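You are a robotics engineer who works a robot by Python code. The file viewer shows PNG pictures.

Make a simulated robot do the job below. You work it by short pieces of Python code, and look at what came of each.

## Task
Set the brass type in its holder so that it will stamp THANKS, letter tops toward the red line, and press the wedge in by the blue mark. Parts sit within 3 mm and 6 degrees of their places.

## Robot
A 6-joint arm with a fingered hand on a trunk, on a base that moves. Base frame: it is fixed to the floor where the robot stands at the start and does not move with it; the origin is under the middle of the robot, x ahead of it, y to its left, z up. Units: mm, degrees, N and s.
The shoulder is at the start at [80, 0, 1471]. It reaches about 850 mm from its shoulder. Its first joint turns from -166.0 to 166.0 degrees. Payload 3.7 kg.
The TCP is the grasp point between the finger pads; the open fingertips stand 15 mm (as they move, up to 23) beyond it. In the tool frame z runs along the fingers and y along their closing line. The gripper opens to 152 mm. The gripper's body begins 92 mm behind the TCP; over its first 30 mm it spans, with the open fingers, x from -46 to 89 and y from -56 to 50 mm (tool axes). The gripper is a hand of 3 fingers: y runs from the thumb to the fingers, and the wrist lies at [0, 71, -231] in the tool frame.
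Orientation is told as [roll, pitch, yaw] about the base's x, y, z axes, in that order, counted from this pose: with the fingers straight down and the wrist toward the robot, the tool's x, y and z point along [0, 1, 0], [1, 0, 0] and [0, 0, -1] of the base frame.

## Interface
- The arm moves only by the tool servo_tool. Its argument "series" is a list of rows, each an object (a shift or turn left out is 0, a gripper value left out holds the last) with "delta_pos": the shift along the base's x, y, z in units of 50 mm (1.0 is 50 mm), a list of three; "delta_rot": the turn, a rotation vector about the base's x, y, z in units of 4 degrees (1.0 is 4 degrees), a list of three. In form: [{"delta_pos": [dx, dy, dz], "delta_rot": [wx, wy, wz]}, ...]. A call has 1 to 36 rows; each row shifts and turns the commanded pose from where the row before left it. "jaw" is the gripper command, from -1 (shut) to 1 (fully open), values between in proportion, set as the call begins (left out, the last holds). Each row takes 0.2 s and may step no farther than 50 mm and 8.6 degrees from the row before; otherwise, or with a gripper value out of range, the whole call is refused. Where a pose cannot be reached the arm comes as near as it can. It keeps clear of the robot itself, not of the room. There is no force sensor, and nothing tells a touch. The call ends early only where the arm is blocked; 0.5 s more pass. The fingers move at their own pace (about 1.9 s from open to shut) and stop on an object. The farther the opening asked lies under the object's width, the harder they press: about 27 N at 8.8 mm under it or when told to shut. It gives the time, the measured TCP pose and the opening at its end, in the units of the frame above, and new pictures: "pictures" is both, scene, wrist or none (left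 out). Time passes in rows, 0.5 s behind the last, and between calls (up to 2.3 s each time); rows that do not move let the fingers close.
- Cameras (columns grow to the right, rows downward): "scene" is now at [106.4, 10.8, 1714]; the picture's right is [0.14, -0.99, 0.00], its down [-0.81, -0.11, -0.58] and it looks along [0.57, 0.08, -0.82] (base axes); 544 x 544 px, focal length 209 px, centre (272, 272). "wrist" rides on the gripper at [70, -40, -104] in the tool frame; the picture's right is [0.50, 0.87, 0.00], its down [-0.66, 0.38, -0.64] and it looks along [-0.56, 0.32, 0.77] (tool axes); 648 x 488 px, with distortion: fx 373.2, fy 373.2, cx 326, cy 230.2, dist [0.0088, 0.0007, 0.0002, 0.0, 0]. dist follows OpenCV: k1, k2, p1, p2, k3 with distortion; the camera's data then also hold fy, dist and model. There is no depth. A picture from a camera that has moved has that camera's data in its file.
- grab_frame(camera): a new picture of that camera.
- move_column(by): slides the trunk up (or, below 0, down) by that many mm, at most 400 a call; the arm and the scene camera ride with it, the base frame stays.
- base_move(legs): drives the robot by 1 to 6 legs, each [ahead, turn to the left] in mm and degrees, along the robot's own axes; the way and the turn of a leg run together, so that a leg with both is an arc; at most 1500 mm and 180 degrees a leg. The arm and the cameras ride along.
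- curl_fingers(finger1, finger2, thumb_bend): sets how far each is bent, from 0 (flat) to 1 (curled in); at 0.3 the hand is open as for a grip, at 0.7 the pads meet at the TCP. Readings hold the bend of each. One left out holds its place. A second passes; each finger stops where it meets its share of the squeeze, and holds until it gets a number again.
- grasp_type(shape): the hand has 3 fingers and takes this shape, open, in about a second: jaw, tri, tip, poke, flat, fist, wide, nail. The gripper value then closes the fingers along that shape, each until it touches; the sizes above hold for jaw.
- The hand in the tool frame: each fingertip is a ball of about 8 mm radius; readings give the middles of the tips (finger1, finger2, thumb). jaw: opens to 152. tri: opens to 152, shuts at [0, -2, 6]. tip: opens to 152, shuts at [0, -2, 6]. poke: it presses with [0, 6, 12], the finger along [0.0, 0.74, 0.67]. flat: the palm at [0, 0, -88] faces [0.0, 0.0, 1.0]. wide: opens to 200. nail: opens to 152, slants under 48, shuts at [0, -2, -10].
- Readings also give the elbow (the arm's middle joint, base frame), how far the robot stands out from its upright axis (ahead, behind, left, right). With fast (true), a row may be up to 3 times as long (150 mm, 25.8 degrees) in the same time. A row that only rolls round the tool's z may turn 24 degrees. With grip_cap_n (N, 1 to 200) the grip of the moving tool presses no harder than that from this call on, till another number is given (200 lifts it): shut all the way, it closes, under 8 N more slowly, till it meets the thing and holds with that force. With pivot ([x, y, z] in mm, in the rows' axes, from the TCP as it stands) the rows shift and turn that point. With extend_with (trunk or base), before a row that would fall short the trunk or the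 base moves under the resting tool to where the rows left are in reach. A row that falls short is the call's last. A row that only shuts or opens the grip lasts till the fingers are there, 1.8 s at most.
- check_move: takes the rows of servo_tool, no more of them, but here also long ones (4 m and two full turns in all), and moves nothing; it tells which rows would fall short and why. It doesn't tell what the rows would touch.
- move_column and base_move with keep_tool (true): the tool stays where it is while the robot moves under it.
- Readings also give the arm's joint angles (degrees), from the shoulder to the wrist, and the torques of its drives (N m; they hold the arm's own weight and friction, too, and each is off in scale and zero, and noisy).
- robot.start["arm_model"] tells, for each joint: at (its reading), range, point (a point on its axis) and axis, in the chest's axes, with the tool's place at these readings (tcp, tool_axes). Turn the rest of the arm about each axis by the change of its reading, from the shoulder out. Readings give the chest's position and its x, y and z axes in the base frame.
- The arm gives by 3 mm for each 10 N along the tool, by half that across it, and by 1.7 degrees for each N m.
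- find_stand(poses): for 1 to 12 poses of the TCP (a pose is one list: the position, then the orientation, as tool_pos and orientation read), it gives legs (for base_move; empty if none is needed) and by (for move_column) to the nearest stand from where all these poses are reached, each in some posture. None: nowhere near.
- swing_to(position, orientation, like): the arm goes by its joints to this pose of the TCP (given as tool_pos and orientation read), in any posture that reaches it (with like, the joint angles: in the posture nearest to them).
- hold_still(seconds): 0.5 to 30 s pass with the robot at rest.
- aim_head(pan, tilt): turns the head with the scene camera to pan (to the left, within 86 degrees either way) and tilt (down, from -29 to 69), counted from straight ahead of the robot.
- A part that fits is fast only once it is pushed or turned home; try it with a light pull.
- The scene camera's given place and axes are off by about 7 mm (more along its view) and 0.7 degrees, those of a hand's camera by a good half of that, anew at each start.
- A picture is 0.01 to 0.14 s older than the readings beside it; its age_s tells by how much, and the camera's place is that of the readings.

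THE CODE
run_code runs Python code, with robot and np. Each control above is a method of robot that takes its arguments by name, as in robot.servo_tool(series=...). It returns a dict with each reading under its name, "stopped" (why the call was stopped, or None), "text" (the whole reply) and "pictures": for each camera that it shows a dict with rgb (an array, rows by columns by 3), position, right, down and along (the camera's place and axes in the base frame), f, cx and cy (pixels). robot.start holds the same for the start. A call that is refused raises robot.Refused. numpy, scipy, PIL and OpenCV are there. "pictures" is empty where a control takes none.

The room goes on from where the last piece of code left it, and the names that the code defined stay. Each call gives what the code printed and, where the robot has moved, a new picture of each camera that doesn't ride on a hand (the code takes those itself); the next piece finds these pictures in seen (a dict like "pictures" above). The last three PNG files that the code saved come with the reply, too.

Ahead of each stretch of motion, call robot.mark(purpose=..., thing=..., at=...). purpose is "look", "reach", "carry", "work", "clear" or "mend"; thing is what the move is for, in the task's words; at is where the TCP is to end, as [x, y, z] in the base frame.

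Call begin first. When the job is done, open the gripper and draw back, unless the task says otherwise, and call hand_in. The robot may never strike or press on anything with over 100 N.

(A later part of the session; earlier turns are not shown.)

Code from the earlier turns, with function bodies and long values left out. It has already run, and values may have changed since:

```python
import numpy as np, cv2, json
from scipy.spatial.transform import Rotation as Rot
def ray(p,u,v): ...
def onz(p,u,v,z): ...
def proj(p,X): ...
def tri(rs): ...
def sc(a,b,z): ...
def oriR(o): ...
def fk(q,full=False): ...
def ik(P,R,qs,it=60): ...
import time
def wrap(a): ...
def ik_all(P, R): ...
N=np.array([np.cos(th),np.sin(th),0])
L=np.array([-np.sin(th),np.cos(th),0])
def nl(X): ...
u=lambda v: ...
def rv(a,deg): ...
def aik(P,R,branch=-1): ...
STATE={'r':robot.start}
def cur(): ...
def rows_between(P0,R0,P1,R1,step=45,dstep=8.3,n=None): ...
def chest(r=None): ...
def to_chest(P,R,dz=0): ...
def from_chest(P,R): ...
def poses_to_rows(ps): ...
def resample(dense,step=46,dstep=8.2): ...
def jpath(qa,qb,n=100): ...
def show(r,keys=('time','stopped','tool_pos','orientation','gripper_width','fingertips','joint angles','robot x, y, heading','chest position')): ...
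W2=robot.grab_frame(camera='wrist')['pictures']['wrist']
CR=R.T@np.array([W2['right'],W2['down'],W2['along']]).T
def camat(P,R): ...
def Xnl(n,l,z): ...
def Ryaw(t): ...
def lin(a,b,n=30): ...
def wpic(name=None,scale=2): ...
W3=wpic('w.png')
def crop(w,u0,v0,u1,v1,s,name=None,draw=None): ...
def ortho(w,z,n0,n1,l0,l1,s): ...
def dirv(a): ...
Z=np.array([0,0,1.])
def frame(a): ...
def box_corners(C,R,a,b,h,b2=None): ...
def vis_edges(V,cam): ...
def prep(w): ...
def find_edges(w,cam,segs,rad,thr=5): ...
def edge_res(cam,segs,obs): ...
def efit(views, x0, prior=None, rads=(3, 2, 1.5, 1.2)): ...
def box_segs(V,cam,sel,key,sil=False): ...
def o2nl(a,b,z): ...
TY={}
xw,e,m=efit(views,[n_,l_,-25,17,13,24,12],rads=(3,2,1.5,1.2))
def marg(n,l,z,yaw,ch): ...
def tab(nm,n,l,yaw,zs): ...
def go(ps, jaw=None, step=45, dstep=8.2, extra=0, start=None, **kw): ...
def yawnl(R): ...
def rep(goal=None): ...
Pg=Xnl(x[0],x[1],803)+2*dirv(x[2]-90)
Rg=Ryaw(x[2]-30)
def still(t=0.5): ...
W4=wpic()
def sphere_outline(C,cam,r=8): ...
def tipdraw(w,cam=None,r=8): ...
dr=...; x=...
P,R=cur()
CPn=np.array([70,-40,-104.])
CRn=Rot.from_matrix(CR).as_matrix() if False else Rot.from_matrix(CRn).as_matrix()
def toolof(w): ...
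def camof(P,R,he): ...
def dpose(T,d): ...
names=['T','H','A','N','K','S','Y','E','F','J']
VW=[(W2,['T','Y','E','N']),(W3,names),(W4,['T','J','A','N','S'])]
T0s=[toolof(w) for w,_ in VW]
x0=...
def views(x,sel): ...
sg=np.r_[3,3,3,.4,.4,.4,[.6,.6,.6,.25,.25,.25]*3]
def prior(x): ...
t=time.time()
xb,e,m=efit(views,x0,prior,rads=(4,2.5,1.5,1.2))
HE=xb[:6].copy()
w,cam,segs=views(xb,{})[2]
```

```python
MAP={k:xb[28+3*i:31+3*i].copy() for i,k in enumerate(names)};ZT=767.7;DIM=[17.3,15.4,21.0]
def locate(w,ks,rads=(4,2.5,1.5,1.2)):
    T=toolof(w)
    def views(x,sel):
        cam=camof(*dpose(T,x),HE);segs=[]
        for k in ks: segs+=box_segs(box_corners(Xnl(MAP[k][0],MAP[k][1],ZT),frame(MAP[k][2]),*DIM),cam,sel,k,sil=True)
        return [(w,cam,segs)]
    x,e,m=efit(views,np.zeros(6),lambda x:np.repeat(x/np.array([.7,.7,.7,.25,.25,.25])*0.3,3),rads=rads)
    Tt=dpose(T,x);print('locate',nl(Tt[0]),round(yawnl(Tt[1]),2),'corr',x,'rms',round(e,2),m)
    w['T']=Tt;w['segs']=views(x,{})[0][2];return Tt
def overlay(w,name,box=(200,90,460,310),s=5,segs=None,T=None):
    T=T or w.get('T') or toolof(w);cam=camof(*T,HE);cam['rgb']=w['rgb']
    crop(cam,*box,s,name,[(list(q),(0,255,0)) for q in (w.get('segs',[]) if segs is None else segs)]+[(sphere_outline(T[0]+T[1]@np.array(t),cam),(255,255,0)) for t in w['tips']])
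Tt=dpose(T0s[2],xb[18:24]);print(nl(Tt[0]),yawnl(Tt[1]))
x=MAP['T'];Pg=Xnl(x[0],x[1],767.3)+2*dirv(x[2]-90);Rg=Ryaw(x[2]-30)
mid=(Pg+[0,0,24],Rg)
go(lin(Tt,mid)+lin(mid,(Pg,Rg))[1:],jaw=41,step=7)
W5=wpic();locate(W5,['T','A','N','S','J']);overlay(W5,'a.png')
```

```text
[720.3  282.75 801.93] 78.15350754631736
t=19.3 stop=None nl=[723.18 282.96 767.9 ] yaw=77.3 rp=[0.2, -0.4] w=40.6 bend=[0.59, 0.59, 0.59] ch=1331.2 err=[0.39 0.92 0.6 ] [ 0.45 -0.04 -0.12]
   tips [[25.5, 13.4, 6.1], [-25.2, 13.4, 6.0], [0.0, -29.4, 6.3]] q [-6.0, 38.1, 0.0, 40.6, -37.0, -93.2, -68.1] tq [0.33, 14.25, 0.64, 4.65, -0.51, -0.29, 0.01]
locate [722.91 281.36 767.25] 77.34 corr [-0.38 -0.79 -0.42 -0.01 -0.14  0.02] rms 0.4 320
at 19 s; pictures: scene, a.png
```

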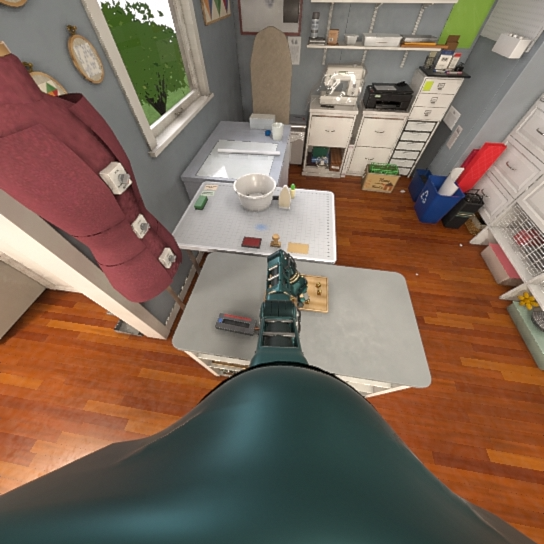

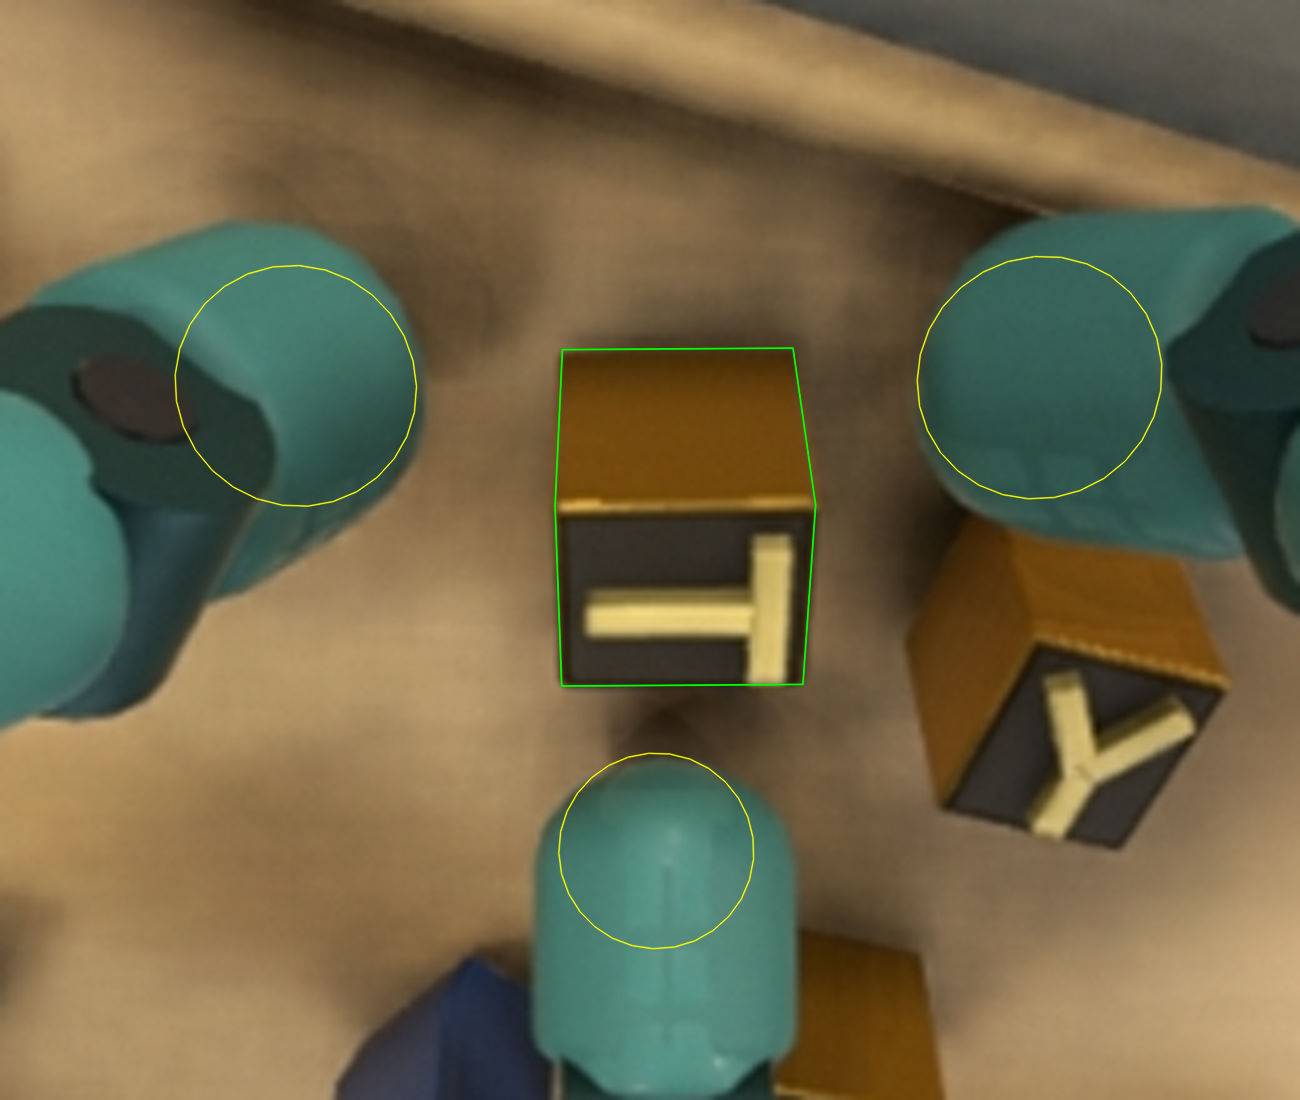

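```python
r=robot.servo_tool(series=[{'delta_pos':[0,0,0]}]*2,jaw=-1,grip_cap_n=10);STATE['r']=r;rep()
W6=wpic();locate(W6,['A','N','S','J']);overlay(W6,'a.png',segs=W5['segs'])
```

```text
t=20.8 stop=None nl=[723.08 282.93 768.2 ] yaw=77.3 rp=[0.1, -0.4] w=16.8 bend=[0.65, 0.67, 0.65] ch=1331.2
   tips [[16.4, 9.2, 5.7], [-10.8, 5.5, 7.3], [0.3, -20.1, 7.7]] q [-6.0, 38.0, 0.0, 40.8, -37.0, -93.3, -68.2] tq [0.16, 14.22, 0.61, 4.21, -0.51, -0.37, -0.02]
locate [722.8  281.39 767.73] 77.31 corr [-0.33 -0.75 -0.25  0.   -0.   -0.02] rms 0.34 239
at 21 s; pictures: scene, a.png
```

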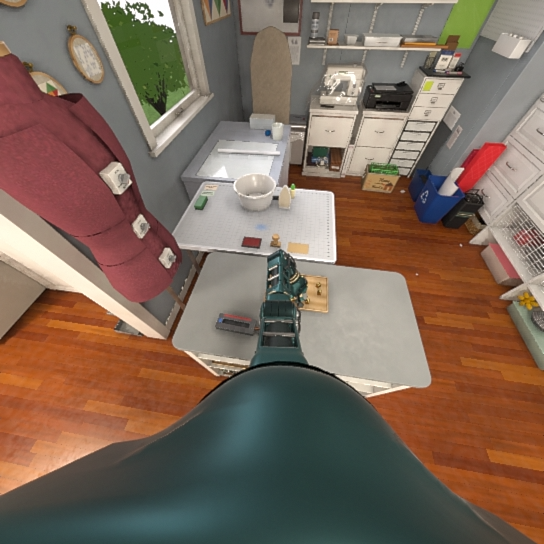

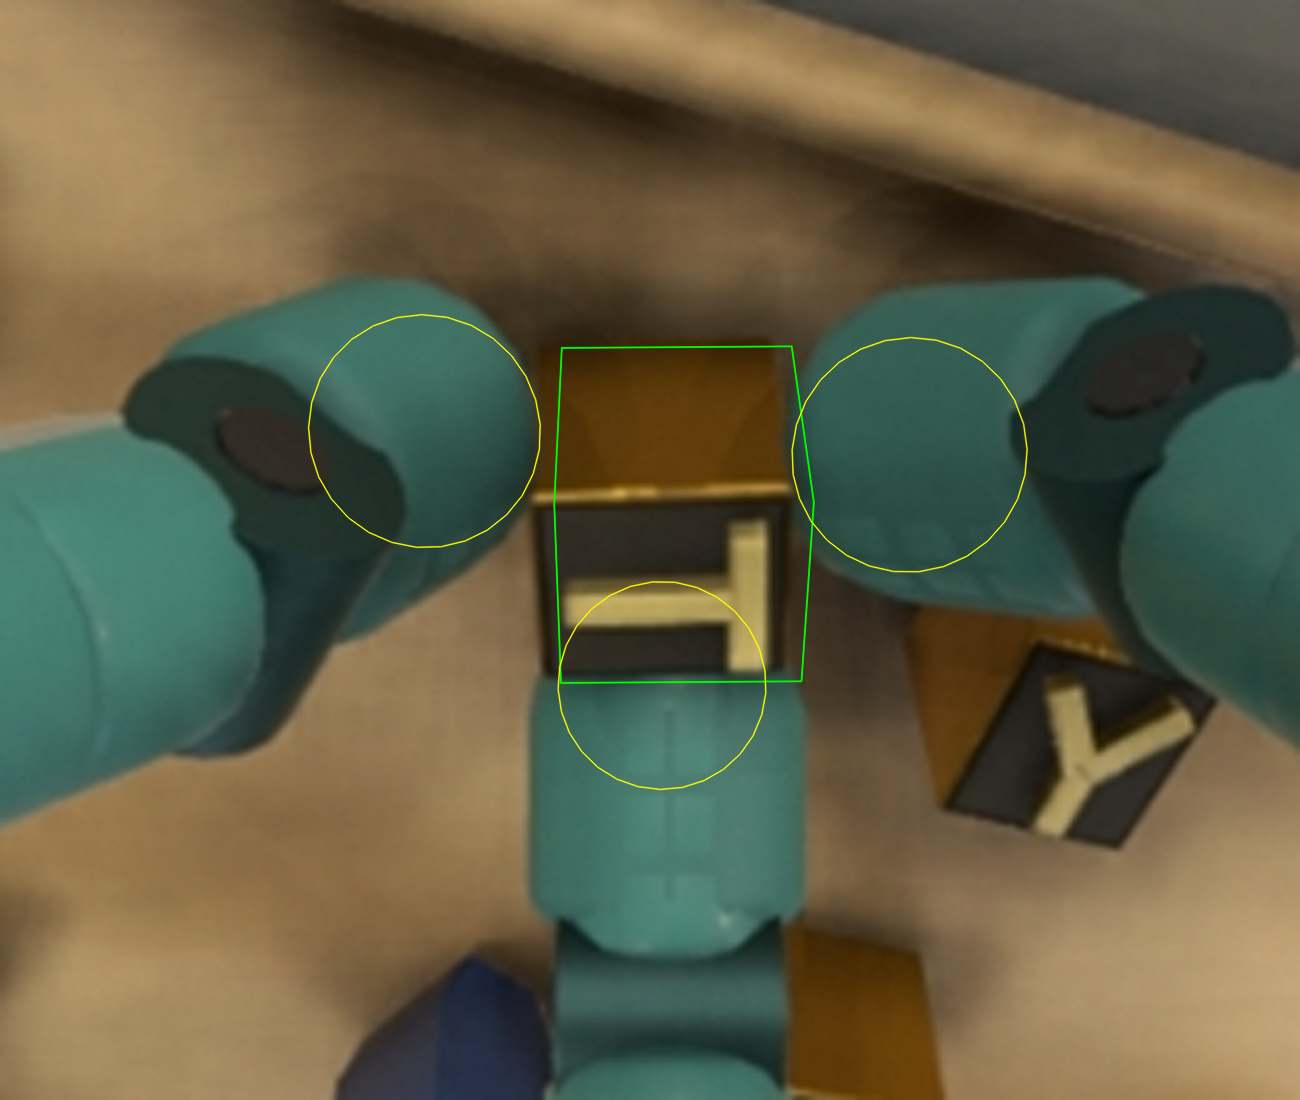

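```python
c2=camof(*dpose(T0s[0],xb[6:12]),HE)
pp=lambda a,b:(310+(a+.5)/8-.5,165+(b+.5)/8-.5)
for z in (764,768,772):
    q=[nl(onz(c2,*pp(a,b),z))[:2] for a,b in [(343,410),(493,386),(588,990),(468,1005)]];print(z,q,np.linalg.norm(q[0]+q[1]-q[2]-q[3])/2)
dz=100
Ph=Xnl(576,453,822);Rh=Ryaw(-33)
Pl,Rl=cur();Pl=Pl+[0,0,dz]
qa,ma=aik(*to_chest(Pl,Rl,dz));qb,mb=aik(*to_chest(Ph,Rh,dz));print(qa,ma,qb,mb)
def carry_path(A,B,dz=0,n=60,hump=0):
    # straight line for the TCP, orientation from the joint-space blend
    qa,_=aik(*to_chest(*A,dz));qb,_=aik(*to_chest(*B,dz));out=[]
    for t in np.linspace(0,1,n):
        R=from_chest(*fk(qa+(qb-qa)*t))[1]
        out.append((A[0]+t*(B[0]-A[0])+Z*hump*4*t*(1-t),R))
    out[0]=A;out[-1]=B;return out
def chk(ps,dz=0):
    ms=[aik(*to_chest(*p,dz))[1] for p in ps];tl=[np.degrees(np.arccos(-p[1][2,2])) for p in ps]
    print('margin',round(min(ms),1),'max tilt',round(max(tl),1),'min z',round(min(p[0][2] for p in ps),1));return min(ms)
ps=carry_path((Pl,Rl),(Ph,Rh),dz)
if chk(ps,dz)>2:
    robot.mark(purpose='carry',thing='brass type T',at=(Ph-[0,0,38]).tolist())
    r=robot.move_column(by=dz);STATE['r']=r;rep()
    ps=carry_path(cur(),(Ph,Rh))
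    print(robot.check_move(series=poses_to_rows(resample(ps,45,7)))['text'])
    W7=wpic('w.png')
```

```text
764 [array([586.26, 442.29]), array([567.82, 443.34]), array([574.25, 555.27]), array([591.71, 554.06])] 112.00669593296712
768 [array([585.82, 439.22]), array([567.64, 440.26]), array([573.98, 550.65]), array([591.2 , 549.45])] 110.4641176478723
772 [array([585.39, 436.16]), array([567.46, 437.19]), array([573.71, 546.03]), array([590.69, 544.85])] 108.92153936277748
[ -6.16  37.99   0.    40.95 -37.02 -93.49 -68.12] 21.509430498515385 [ -17.07   19.05    0.     63.76   31.48 -108.02   53.7 ] 6.984633011217085
margin 2.6 max tilt 19.9 min z 822.0
t=22.5 stop=None nl=[720.82 281.83 867.2 ] yaw=77.3 rp=[0.2, -0.4] w=17.9 bend=[0.66, 0.69, 0.64] ch=1431.0
   tips [[14.5, 8.1, 5.8], [-10.0, 6.0, 5.1], [-0.2, -18.0, 5.3]] q [-6.0, 38.0, 0.0, 40.9, -37.0, -93.4, -68.2] tq [0.04, 13.89, 0.56, 4.68, -0.59, -0.41, -0.04]
every row is in reach
fingertips at the last pose, as now bent (base frame): [[709.0, 243.0, 817.0], [689.0, 230.0, 818.0], [682.0, 255.0, 817.0]]
at 23 s; pictures: scene, w.png
```

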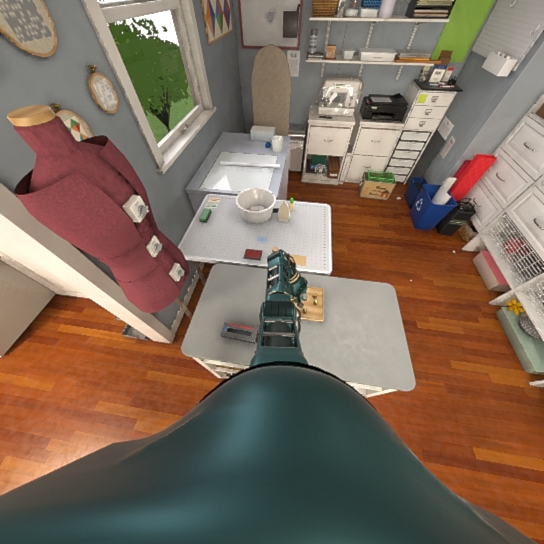

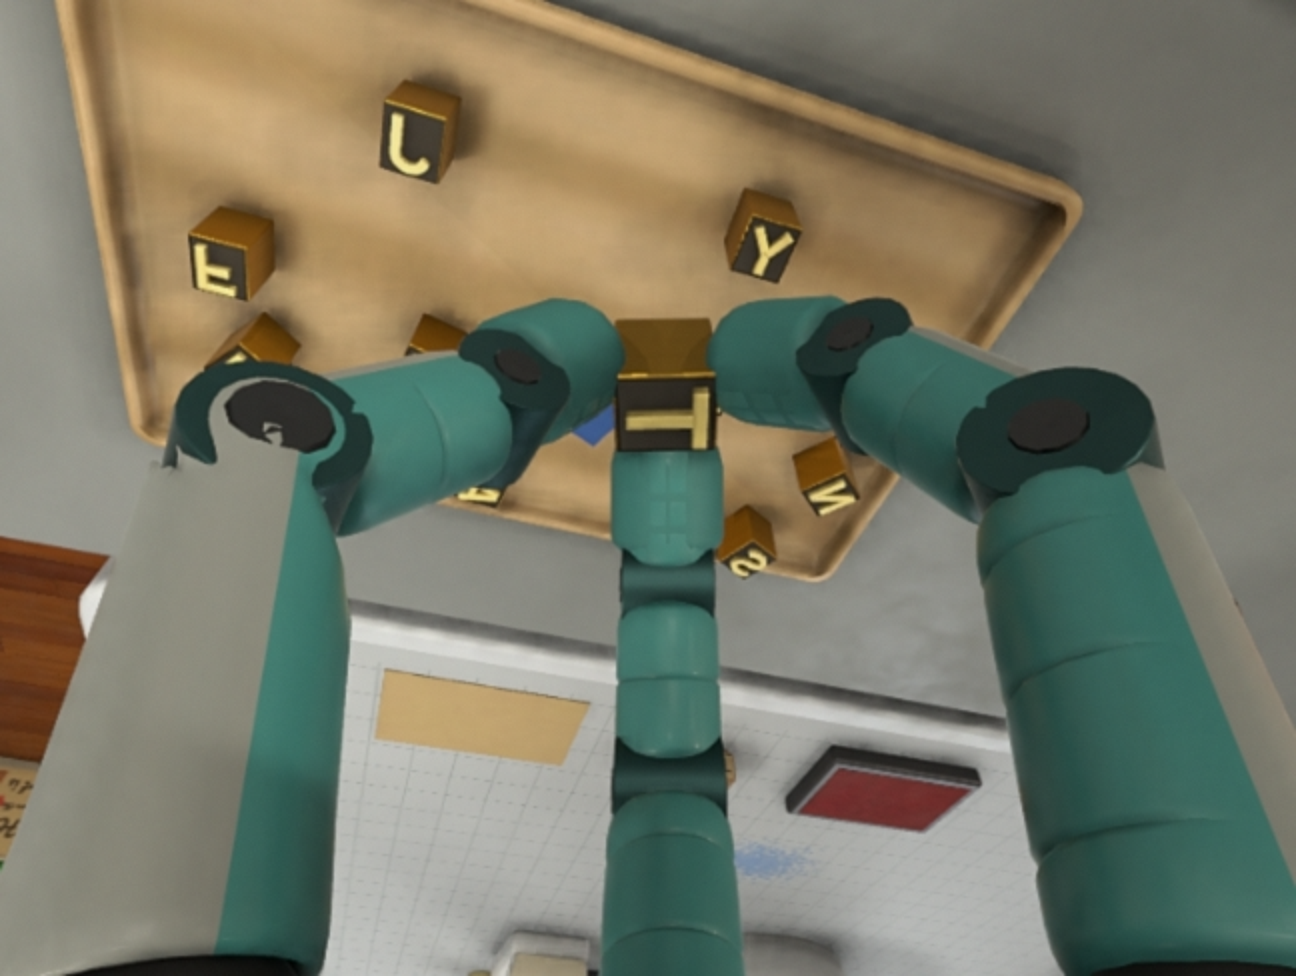

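```python
go(ps,step=45,dstep=7)
W8=wpic('w.png')
crop(W8,270,130,400,250,9,'a.png');
```

```text
t=26.5 stop=None nl=[577.17 452.35 822.2 ] yaw=-32.9 rp=[-0.1, 0.3] w=18.2 bend=[0.66, 0.69, 0.64] ch=1431.0 err=[ 1.17 -0.65  0.2 ] [0.17 0.26 0.1 ]
   tips [[14.5, 8.1, 5.8], [-10.9, 7.0, 5.3], [-0.2, -18.0, 5.3]] q [-17.0, 19.3, 0.0, 63.5, 31.6, -108.1, 53.7] tq [-0.35, 10.07, 0.54, 4.29, 0.5, -0.36, 0.04]
at 27 s; pictures: scene, w.png, a.png
```

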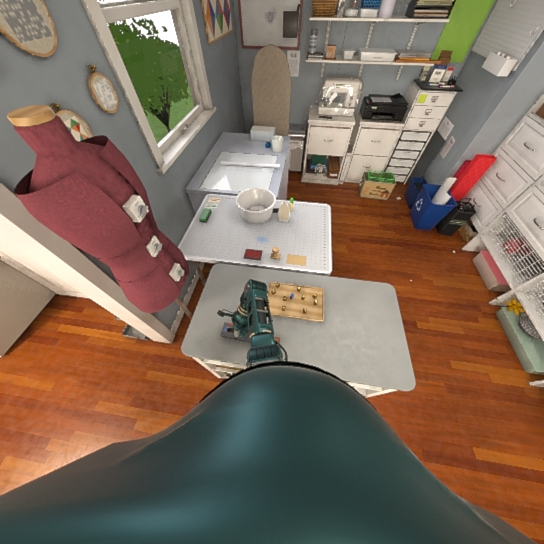

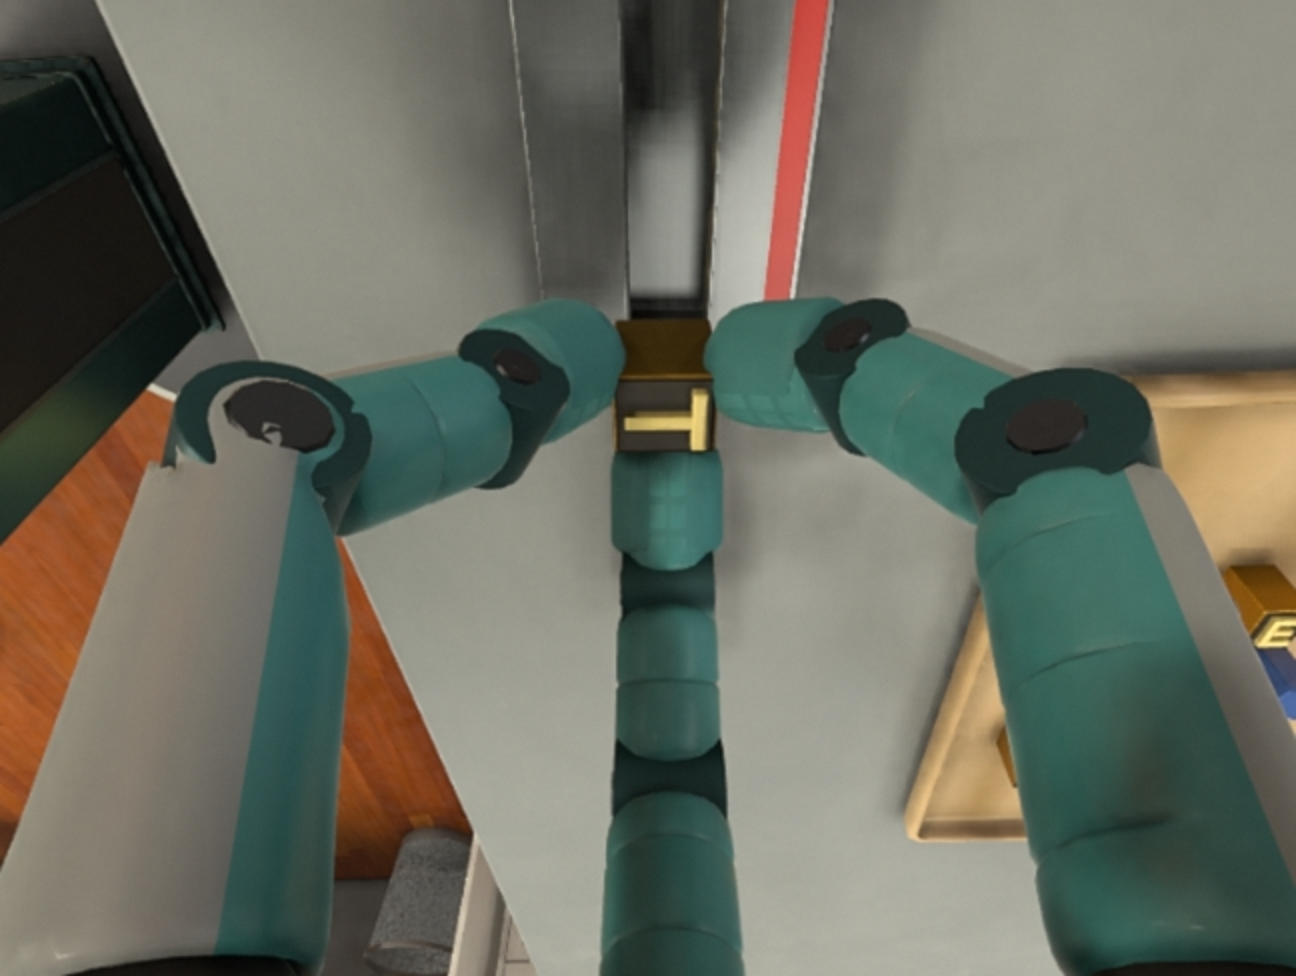

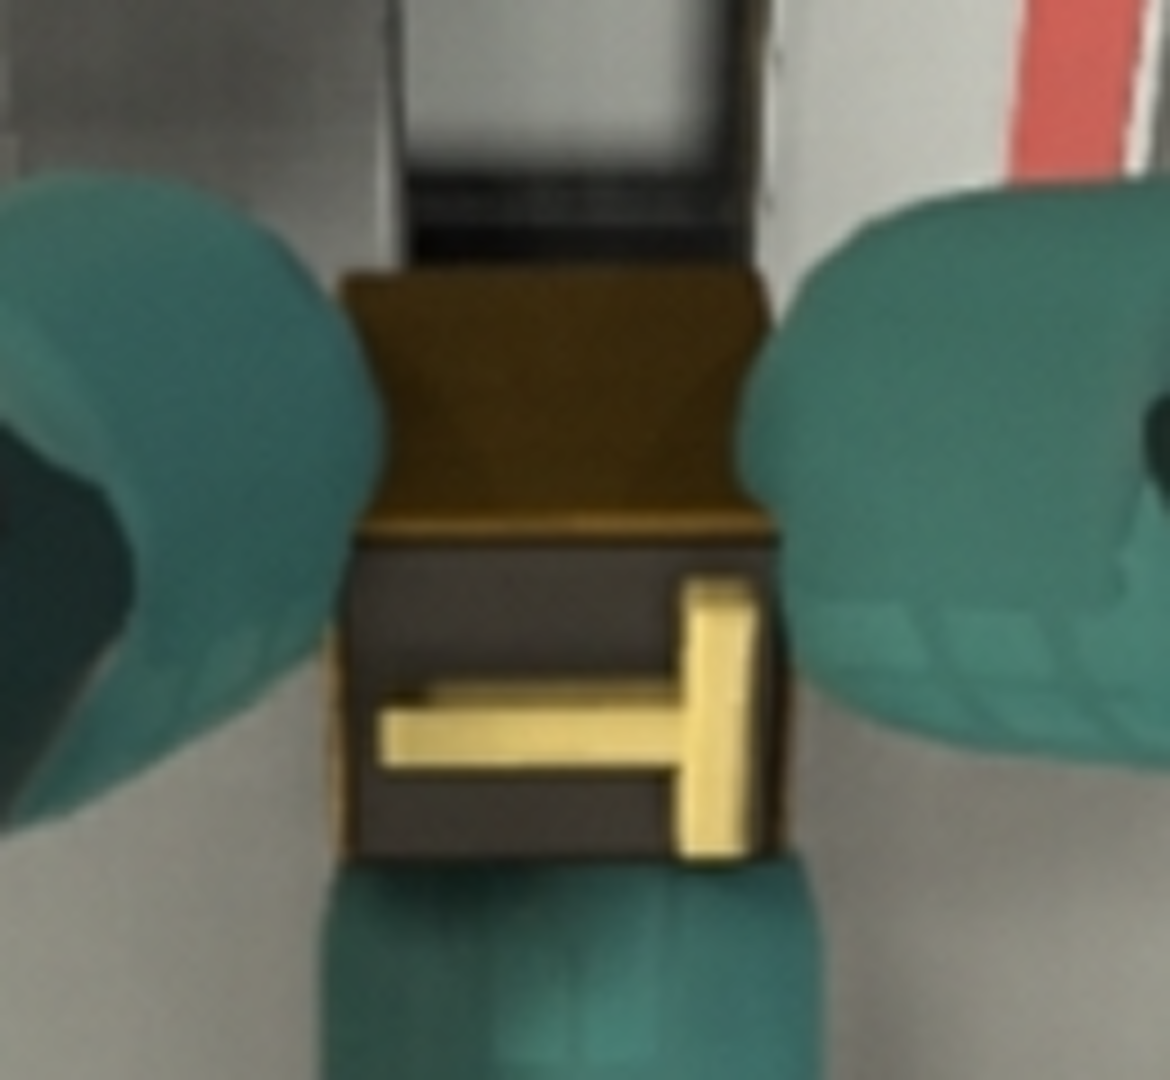

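```python
# holder: h=[n,l (middle of the slot's handle end), yaw, ztop, slot w, slot len, depth, half width, end1, end2, red0, red1, thickness]
def HP(h,a,s,z=0): return Xnl(h[0],h[1],h[3])+a*dirv(h[2])+s*dirv(h[2]+90)+z*Z
def hsegs(h,which,s0=0,s1=None):
    s1=h[5] if s1 is None else s1;w2=h[4]/2;S={}
    S['sn']=(HP(h,-w2,s0),HP(h,-w2,s1));S['sf']=(HP(h,w2,s0),HP(h,w2,s1))
    S['on']=(HP(h,-h[7],s0),HP(h,-h[7],s1));S['of']=(HP(h,h[7],s0),HP(h,h[7],s1))
    S['r0']=(HP(h,h[10],max(s0,0)),HP(h,h[10],min(s1,h[5])));S['r1']=(HP(h,h[11],max(s0,0)),HP(h,h[11],min(s1,h[5])))
    S['e0']=(HP(h,-w2,0),HP(h,w2,0));S['e1']=(HP(h,-w2,h[5]),HP(h,w2,h[5]))
    S['f0']=(HP(h,-w2,0,-h[6]),HP(h,w2,0,-h[6]));S['f1']=(HP(h,-w2,h[5],-h[6]),HP(h,w2,h[5],-h[6]))
    S['o0']=(HP(h,-h[7],-h[8]),HP(h,h[7],-h[8]));S['o1']=(HP(h,-h[7],h[5]+h[9]),HP(h,h[7],h[5]+h[9]))
    S['b0a']=(HP(h,-h[7],-h[8],-h[12]),HP(h,-10,-h[8],-h[12]));S['b0b']=(HP(h,12,-h[8],-h[12]),HP(h,h[7],-h[8],-h[12]))
    return [S[k] for k in which]
h0=np.array([576.7,439.7,-3.0,768,18.4,110.5,10,29.5,22,22,22,29,24])
T8=toolof(W8);T2=dpose(T0s[0],xb[6:12])
def views(x,sel):
    h=x[:13]
    return [(W2,camof(*dpose(T2,x[13:19]),HE),hsegs(h,['sn','sf','on','of','r0','e0','e1','o0','o1','b0a','b0b'])),
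            (W8,camof(*dpose(T8,x[19:25]),HE),hsegs(h,['sn','sf','on','of','r0','r1'],2,75)+hsegs(h,['f0']))]
sg2=np.array([.5,.5,.5,.15,.15,.15,.6,.6,.6,.2,.2,.2])
xh,e,m=efit(views,np.r_[h0,np.zeros(12)],lambda x:np.r_[np.repeat(x[13:]/sg2*.3,3),(x[6]-10)*.5,(x[3]-x[12]-743.7)*.3],rads=(4,2.5,1.5,1.2));print(xh[:13],xh[13:],e,m)
H=xh[:13].copy()
(w,cam,segs),(w_,cam8,segs8)=views(xh,{})
cam['rgb']=W2['rgb'];crop(cam,310,165,420,315,7,'a.png',[(list(s),(0,255,0)) for s in segs])
cam8['rgb']=W8['rgb'];crop(cam8,230,0,440,240,5,'b.png',[(list(s),(0,255,0)) for s in segs8+hsegs(H,['e0'])]);
```

```text
[576.88 439.54  -2.94 767.32  18.53 110.7    9.96  29.41  22.18  22.17  22.34  29.42  23.77] [ 0.02 -0.03 -0.06 -0.05 -0.06  0.02 -0.02  0.04  0.1  -0.11  0.08 -0.04] 0.32882104956283614 472
at 27 s; pictures: a.png, b.png
```

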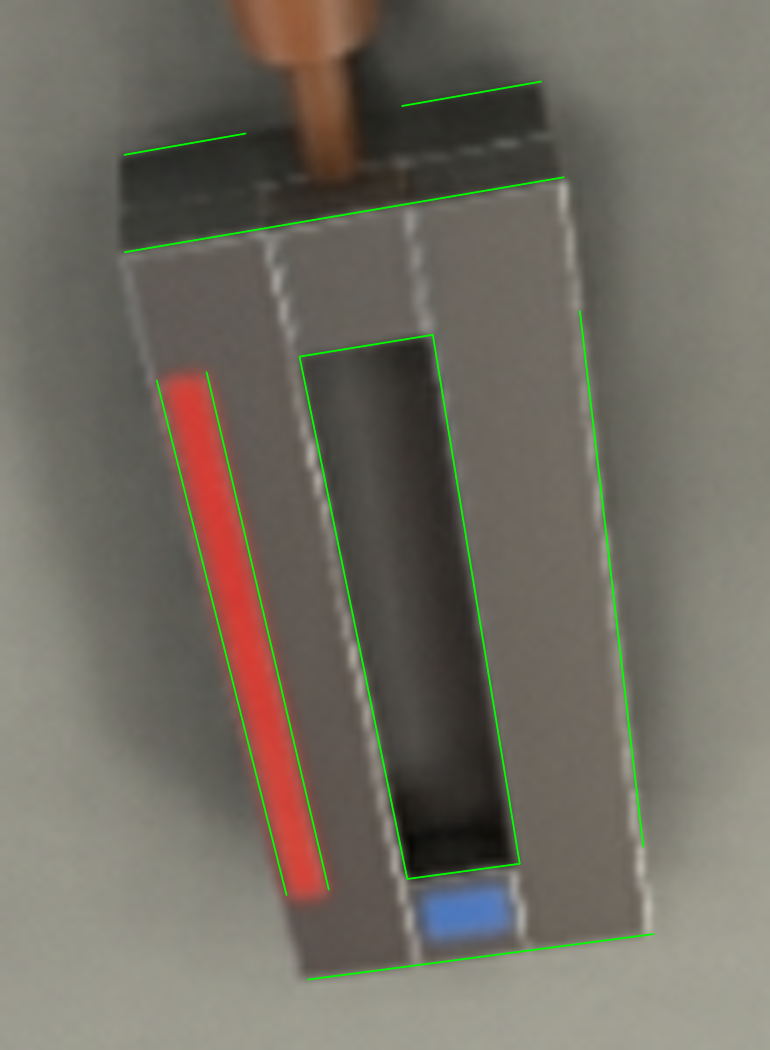

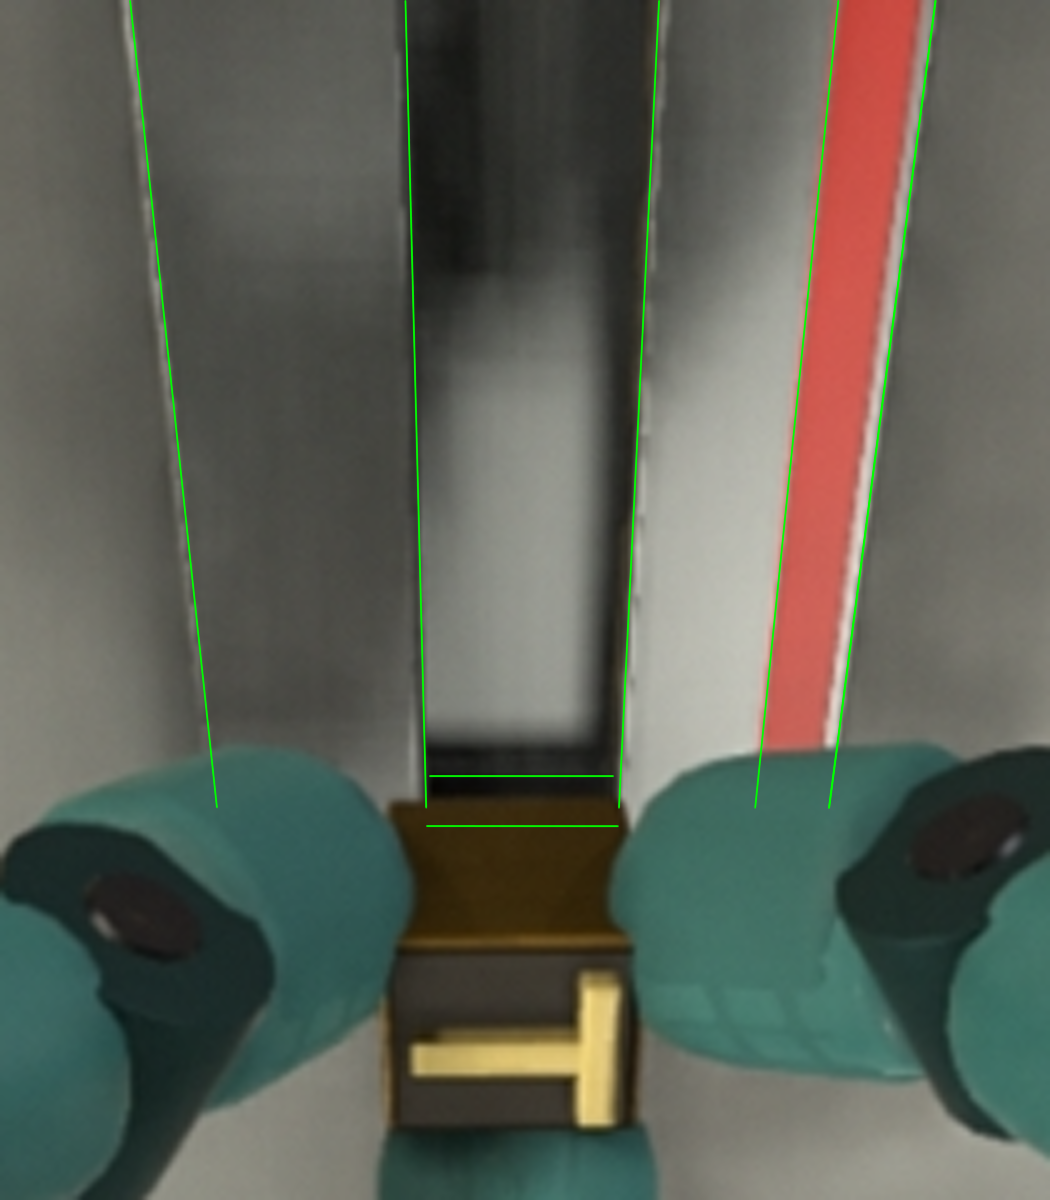

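```python
# in-hand frame: X = thumb->finger1 (picture right), Y = toward finger2, Z = up
HX=np.array([.5,.8660254,0]);HY=np.array([.8660254,-.5,0]);HZ=np.array([0,0,-1.])
HF=np.array([HX,np.cross(HZ,HX),HZ]).T
print(HF, np.linalg.det(HF))
CAMT=camof(np.zeros(3),np.eye(3),HE)
def hand_box(y,dims): return box_corners(HF@y[:3],HF@Rot.from_rotvec(y[3:6],degrees=True).as_matrix(),*dims)
def inhand_from_world(T,C,R):
    return np.r_[HF.T@T[1].T@(C-T[0]),Rot.from_matrix(HF.T@T[1].T@R).as_rotvec(degrees=True)]
y5=inhand_from_world(W5['T'],Xnl(*MAP['T'][:2],ZT),frame(MAP['T'][2]));print(y5)
V=hand_box(y5,DIM);print(proj(CAMT,V))
def prof(w,u0,u1,v0,v1):
    a=w['rgb'][v0:v1,u0:u1].astype(float).mean(1)
    return [(v0+i,)+tuple(int(c) for c in a[i]) for i in range(len(a))]
print(prof(W5,326,340,155,232));print(prof(W8,322,336,156,230))
```

```text
[[ 0.5   0.87  0.  ]
 [ 0.87 -0.5   0.  ]
 [ 0.    0.   -1.  ]] 0.9999999934451598
[0.69 1.92 0.45 0.24 0.47 0.08]
[[362.62 190.54]
 [310.52 190.88]
 [311.84 226.71]
 [360.09 226.39]
 [358.1  159.12]
 [311.98 159.42]
 [313.06 193.49]
 [356.13 193.21]]
[(155, 94, 77, 54), (156, 87, 71, 49), (157, 77, 62, 41), (158, 74, 59, 38), (159, 73, 57, 33), (160, 71, 50, 20), (161, 72, 46, 10), (162, 76, 48, 7), (163, 80, 50, 7), (164, 84, 53, 9), (165, 88, 55, 9), (166, 93, 59, 10), (167, 97, 61, 11), (168, 101, 63, 11), (169, 104, 65, 11), (170, 107, 67, 12), (171, 110, 69, 13), (172, 111, 70, 14), (173, 112, 70, 14), (174, 113, 71, 13), (175, 115, 72, 14), (176, 115, 72, 13), (177, 115, 72, 14), (178, 116, 73, 14), (179, 115, 72, 14), (180, 115, 72, 13), (181, 114, 72, 13), (182, 115, 72, 13), (183, 116, 72, 13), (184, 116, 72, 13), (185, 116, 72, 13), (186, 115, 72, 13), (187, 115, 72, 12), (188, 114, 71, 10), (189, 118, 76, 11), (190, 140,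 101, 34), (191, 141, 108, 50), (192, 85, 63, 24), (193, 53, 41, 20), (194, 53, 45, 34), (195, 53, 48, 38), (196, 53, 47, 38), (197, 53, 47, 38), (198, 52, 47, 38), (199, 52, 47, 38), (200, 52, 47, 38), (201, 51, 46, 38), (202, 50, 45, 36), (203, 49, 45, 36), (204, 49, 44, 36), (205, 47, 41, 32), (206, 47, 40, 25), (207, 68, 58, 31), (208, 112, 98, 57), (209, 127, 109, 55), (210, 155, 134, 68), (211, 211, 188, 109), (212, 237, 213, 127), (213, 231, 206, 118), (214, 228, 204, 120), (215, 218, 195, 121), (216, 171, 153, 97), (217, 95, 83, 49), (218, 54, 47, 29), (219, 52, 47, 37), (220, 54, 49, 40), (221, 53, 49, 40), (222, 54, 49, 40), (223, 54, 49, 40), (224, 55, 50, 41), (225, 53, 47, 38), (226, 42, 35, 24), (227, 53, 42, 28), (228, 63, 48, 32), (229, 62, 47, 30), (230, 59, 44, 27), (231, 56, 41, 25)]
[(156, 15, 15, 14), (157, 16, 15, 13), (158, 20, 17, 12), (159, 36, 30, 17), (160, 51, 40, 20), (161, 56, 41, 17), (162, 56, 41, 13), (163, 57, 41, 13), (164, 56, 41, 12), (165, 56, 40, 12), (166, 56, 40, 12), (167, 56, 40, 12), (168, 56, 40, 12), (169, 56, 40, 12), (170, 56, 40, 12), (171, 56, 40, 12), (172, 55, 39, 11), (173, 54, 39, 11), (174, 54, 39, 11), (175, 55, 39, 11), (176, 56, 40, 11), (177, 56, 40, 11), (178, 56, 40, 11), (179, 56, 40, 11), (180, 55, 39, 10), (181, 55, 40, 10), (182, 55, 40, 11), (183, 56, 40, 11), (184, 57, 41, 11), (185, 58, 40, 8), (186, 64, 44, 7), (187, 83, 61, 19), (188, 95, 73, 34), (189, 68, 51, 23), (190, 47, 37, 20), (191, 60, 53, 42), (192, 62, 57, 48), (193, 62, 57, 48), (194, 60, 55, 47), (195, 60, 56, 47), (196, 60, 55, 46), (197, 60, 55, 47), (198, 60, 55, 46), (199, 59, 55, 47), (200, 57, 53, 45), (201, 55, 50, 43), (202, 51, 47, 39), (203, 49, 44, 35), (204, 50, 44, 29), (205, 70, 60, 36), (206, 100, 86, 51), (207, 112, 95, 47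), (208, 140, 119, 60), (209, 192, 169, 99), (210, 208, 183, 106), (211, 213, 188, 109), (212, 214, 189, 110), (213, 206, 183, 109), (214, 182, 163, 104), (215, 92, 80, 43), (216, 55, 48, 30), (217, 57, 52, 42), (218, 58, 53, 45), (219, 57, 53, 44), (220, 58, 53, 45), (221, 57, 53, 44), (222, 57, 53, 44), (223, 56, 52, 44), (224, 49, 47, 39), (225, 31, 34, 27), (226, 27, 37, 31), (227, 27, 43, 38), (228, 27, 47, 41), (229, 31, 51, 45)]
at 27 s; pictures: none, as the robot has not moved
```

```python
def nomask(w):
    prep(w);return {'rgb':w['rgb'],'F':w['F'],'teal':np.zeros((488,648),np.uint8)}
def lightmask(w):
    prep(w);g=w['rgb'].astype(int);teal=((g[...,1]-g[...,0])>12)&((g[...,1]-g[...,2])>-14)
    return {'rgb':w['rgb'],'F':w['F'],'teal':cv2.dilate(cv2.morphologyEx(teal.astype(np.uint8),cv2.MORPH_OPEN,np.ones((2,2))),np.ones((4,4)))}
def hand_segs(y,dims,plate=0.5):
    a,b,h=dims;R=HF@Rot.from_rotvec(y[3:6],degrees=True).as_matrix();C=HF@y[:3];f=lambda *p:C+R@np.array(p)
    A=[(f(-a/2,-b/2,-h),f(a/2,-b/2,-h)),(f(-a/2+1,-b/2+plate,0),f(a/2-1,-b/2+plate,0))]
    for s in(-1,1):
        A+=[(f(s*a/2,-b/2,-h-1.5),f(s*a/2,-b/2,-h+7)),(f(s*a/2,-b/2,-h+6),f(s*a/2,-b/2,0)),(f(s*a/2,-b/2,0),f(s*a/2,b/2+1,0))]
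    B=[(f(-a/2,b/2,0),f(a/2,b/2,0))]
    return A,B
def fit_hand(w,y0,dims=None,plate=0.5,sg=(2,2,1.0,3,3,3),rads=(3,2,1.5,1.2),name=None,back=True):
    dims=dims or DIM;wl,wn=lightmask(w),nomask(w)
    def views(y,sel):
        A,B=hand_segs(y,dims,plate);return [(wl,CAMT,A)]+([(wn,CAMT,B)] if back else [])
    y,e,m=efit(views,y0,lambda y:(y-y0)/np.array(sg)*.35,rads=rads)
    foot=y[:3]+Rot.from_rotvec(y[3:6],degrees=True).as_matrix()@[0,0,-dims[2]]
    print('in hand top',y[:3],'rot',y[3:],'foot',foot,'rms',round(e,2),m)
    if name:
        A,B=hand_segs(y,dims,plate);c=dict(CAMT);c['rgb']=w['rgb'];cc=proj(CAMT,HF@y[:3])[0].astype(int)
        crop(c,cc[0]-60,cc[1]-75,cc[0]+60,cc[1]+45,8,name,[(list(s),(0,255,0)) for s in A+B])
    return y
fit_hand(W5,y5)
y8=fit_hand(W8,np.array([-.3,1,1.6,2.7,0,0]),name='a.png')
def in_slot(T,y,dims=None,h=None):
    dims=dims or DIM;h=H if h is None else h
    Rb=T[1]@HF@Rot.from_rotvec(y[3:6],degrees=True).as_matrix();top=T[0]+T[1]@HF@y[:3];foot=top-Rb[:,2]*dims[2]
    Fh=frame(h[2]);O=HP(h,0,0);Rr=Fh.T@Rb
    if Rr[0,0]<0:Rr=Rr@np.diag([-1,-1,1])
    return Fh.T@(foot-O),Rot.from_matrix(Rr).as_rotvec(degrees=True)
T8=dpose(T8,xh[19:25]);print('foot (across, along, up), rot',in_slot(T8,y8))
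```

```text
in hand top [0.69 2.65 1.81] rot [ 2.35  2.52 -0.56] foot [ -0.23   3.52 -19.15] rms 0.34 105
in hand top [-0.68  0.57  1.38] rot [ 4.32  0.7  -2.33] foot [ -0.9    2.16 -19.56] rms 0.51 43
foot (across, along, up), rot (array([-1.56, 14.64, 35.48]), array([ 4.18,  0.97, -2.38]))
at 27 s; pictures: a.png
```

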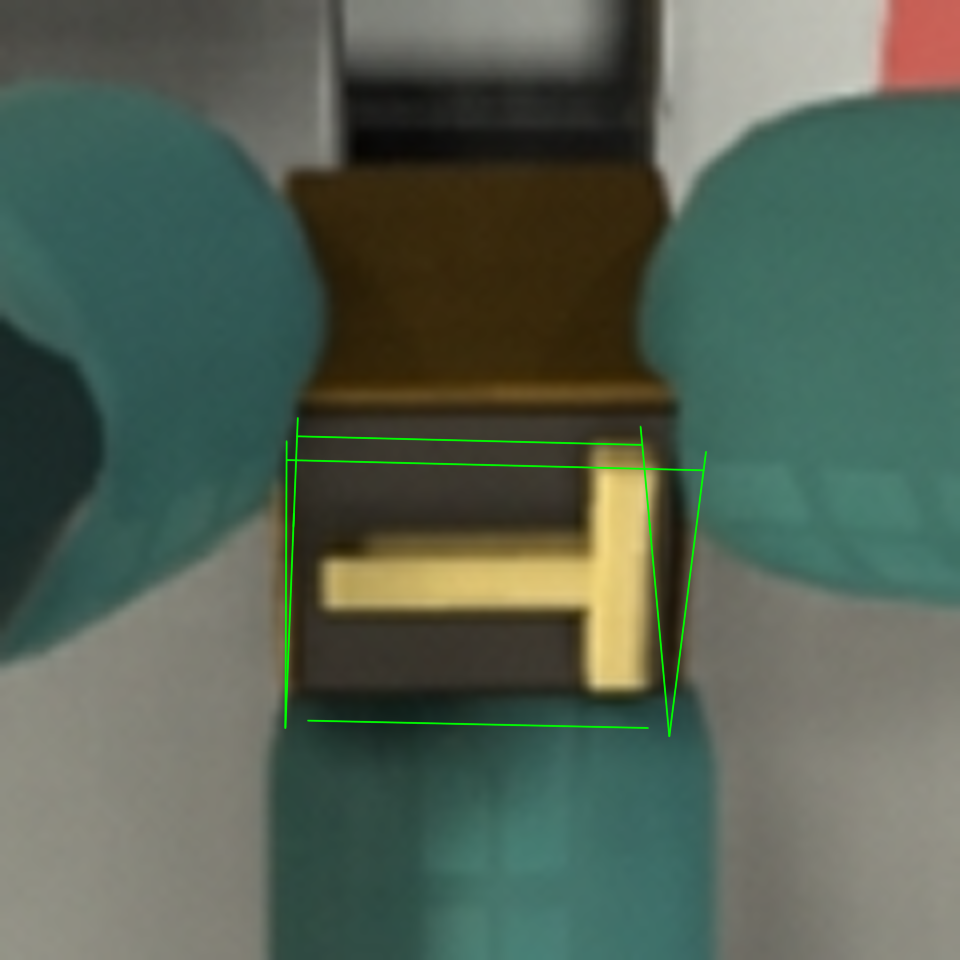

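```python
def hand_segs(y,dims,plate=0.5):
    a,b,h=dims;R=HF@Rot.from_rotvec(y[3:6],degrees=True).as_matrix();C=HF@y[:3];f=lambda *p:C+R@np.array(p)
    A=[(f(-a/2,b/2,-h),f(a/2,b/2,-h)),(f(-a/2+1,b/2-plate,0),f(a/2-1,b/2-plate,0))]
    for s in(-1,1):
        A+=[(f(s*a/2,b/2,-h-.5),f(s*a/2,b/2,-h+7)),(f(s*a/2,b/2,-h+6),f(s*a/2,b/2,0)),(f(s*a/2,b/2,0),f(s*a/2,-b/2-1,0))]
    B=[(f(-a/2,-b/2,0),f(a/2,-b/2,0))]
    return A,B
fit_hand(W5,y5,name='b.png')
y8=fit_hand(W8,np.array([-.3,2.7,1.6,-2.7,0,0]),name='a.png')
print('foot (across, along, up), rot',in_slot(T8,y8))
```

```text
in hand top [0.68 2.65 1.48] rot [-0.77  0.82 -0.04] foot [  0.38   2.36 -19.51] rms 0.22 109
in hand top [-0.63  2.38 -0.41] rot [-2.37  1.1  -0.35] foot [ -1.04   1.51 -21.38] rms 0.28 75
foot (across, along, up), rot (array([-1.7 , 13.99, 33.66]), array([-2.51,  1.37, -0.38]))
at 27 s; pictures: b.png, a.png
```

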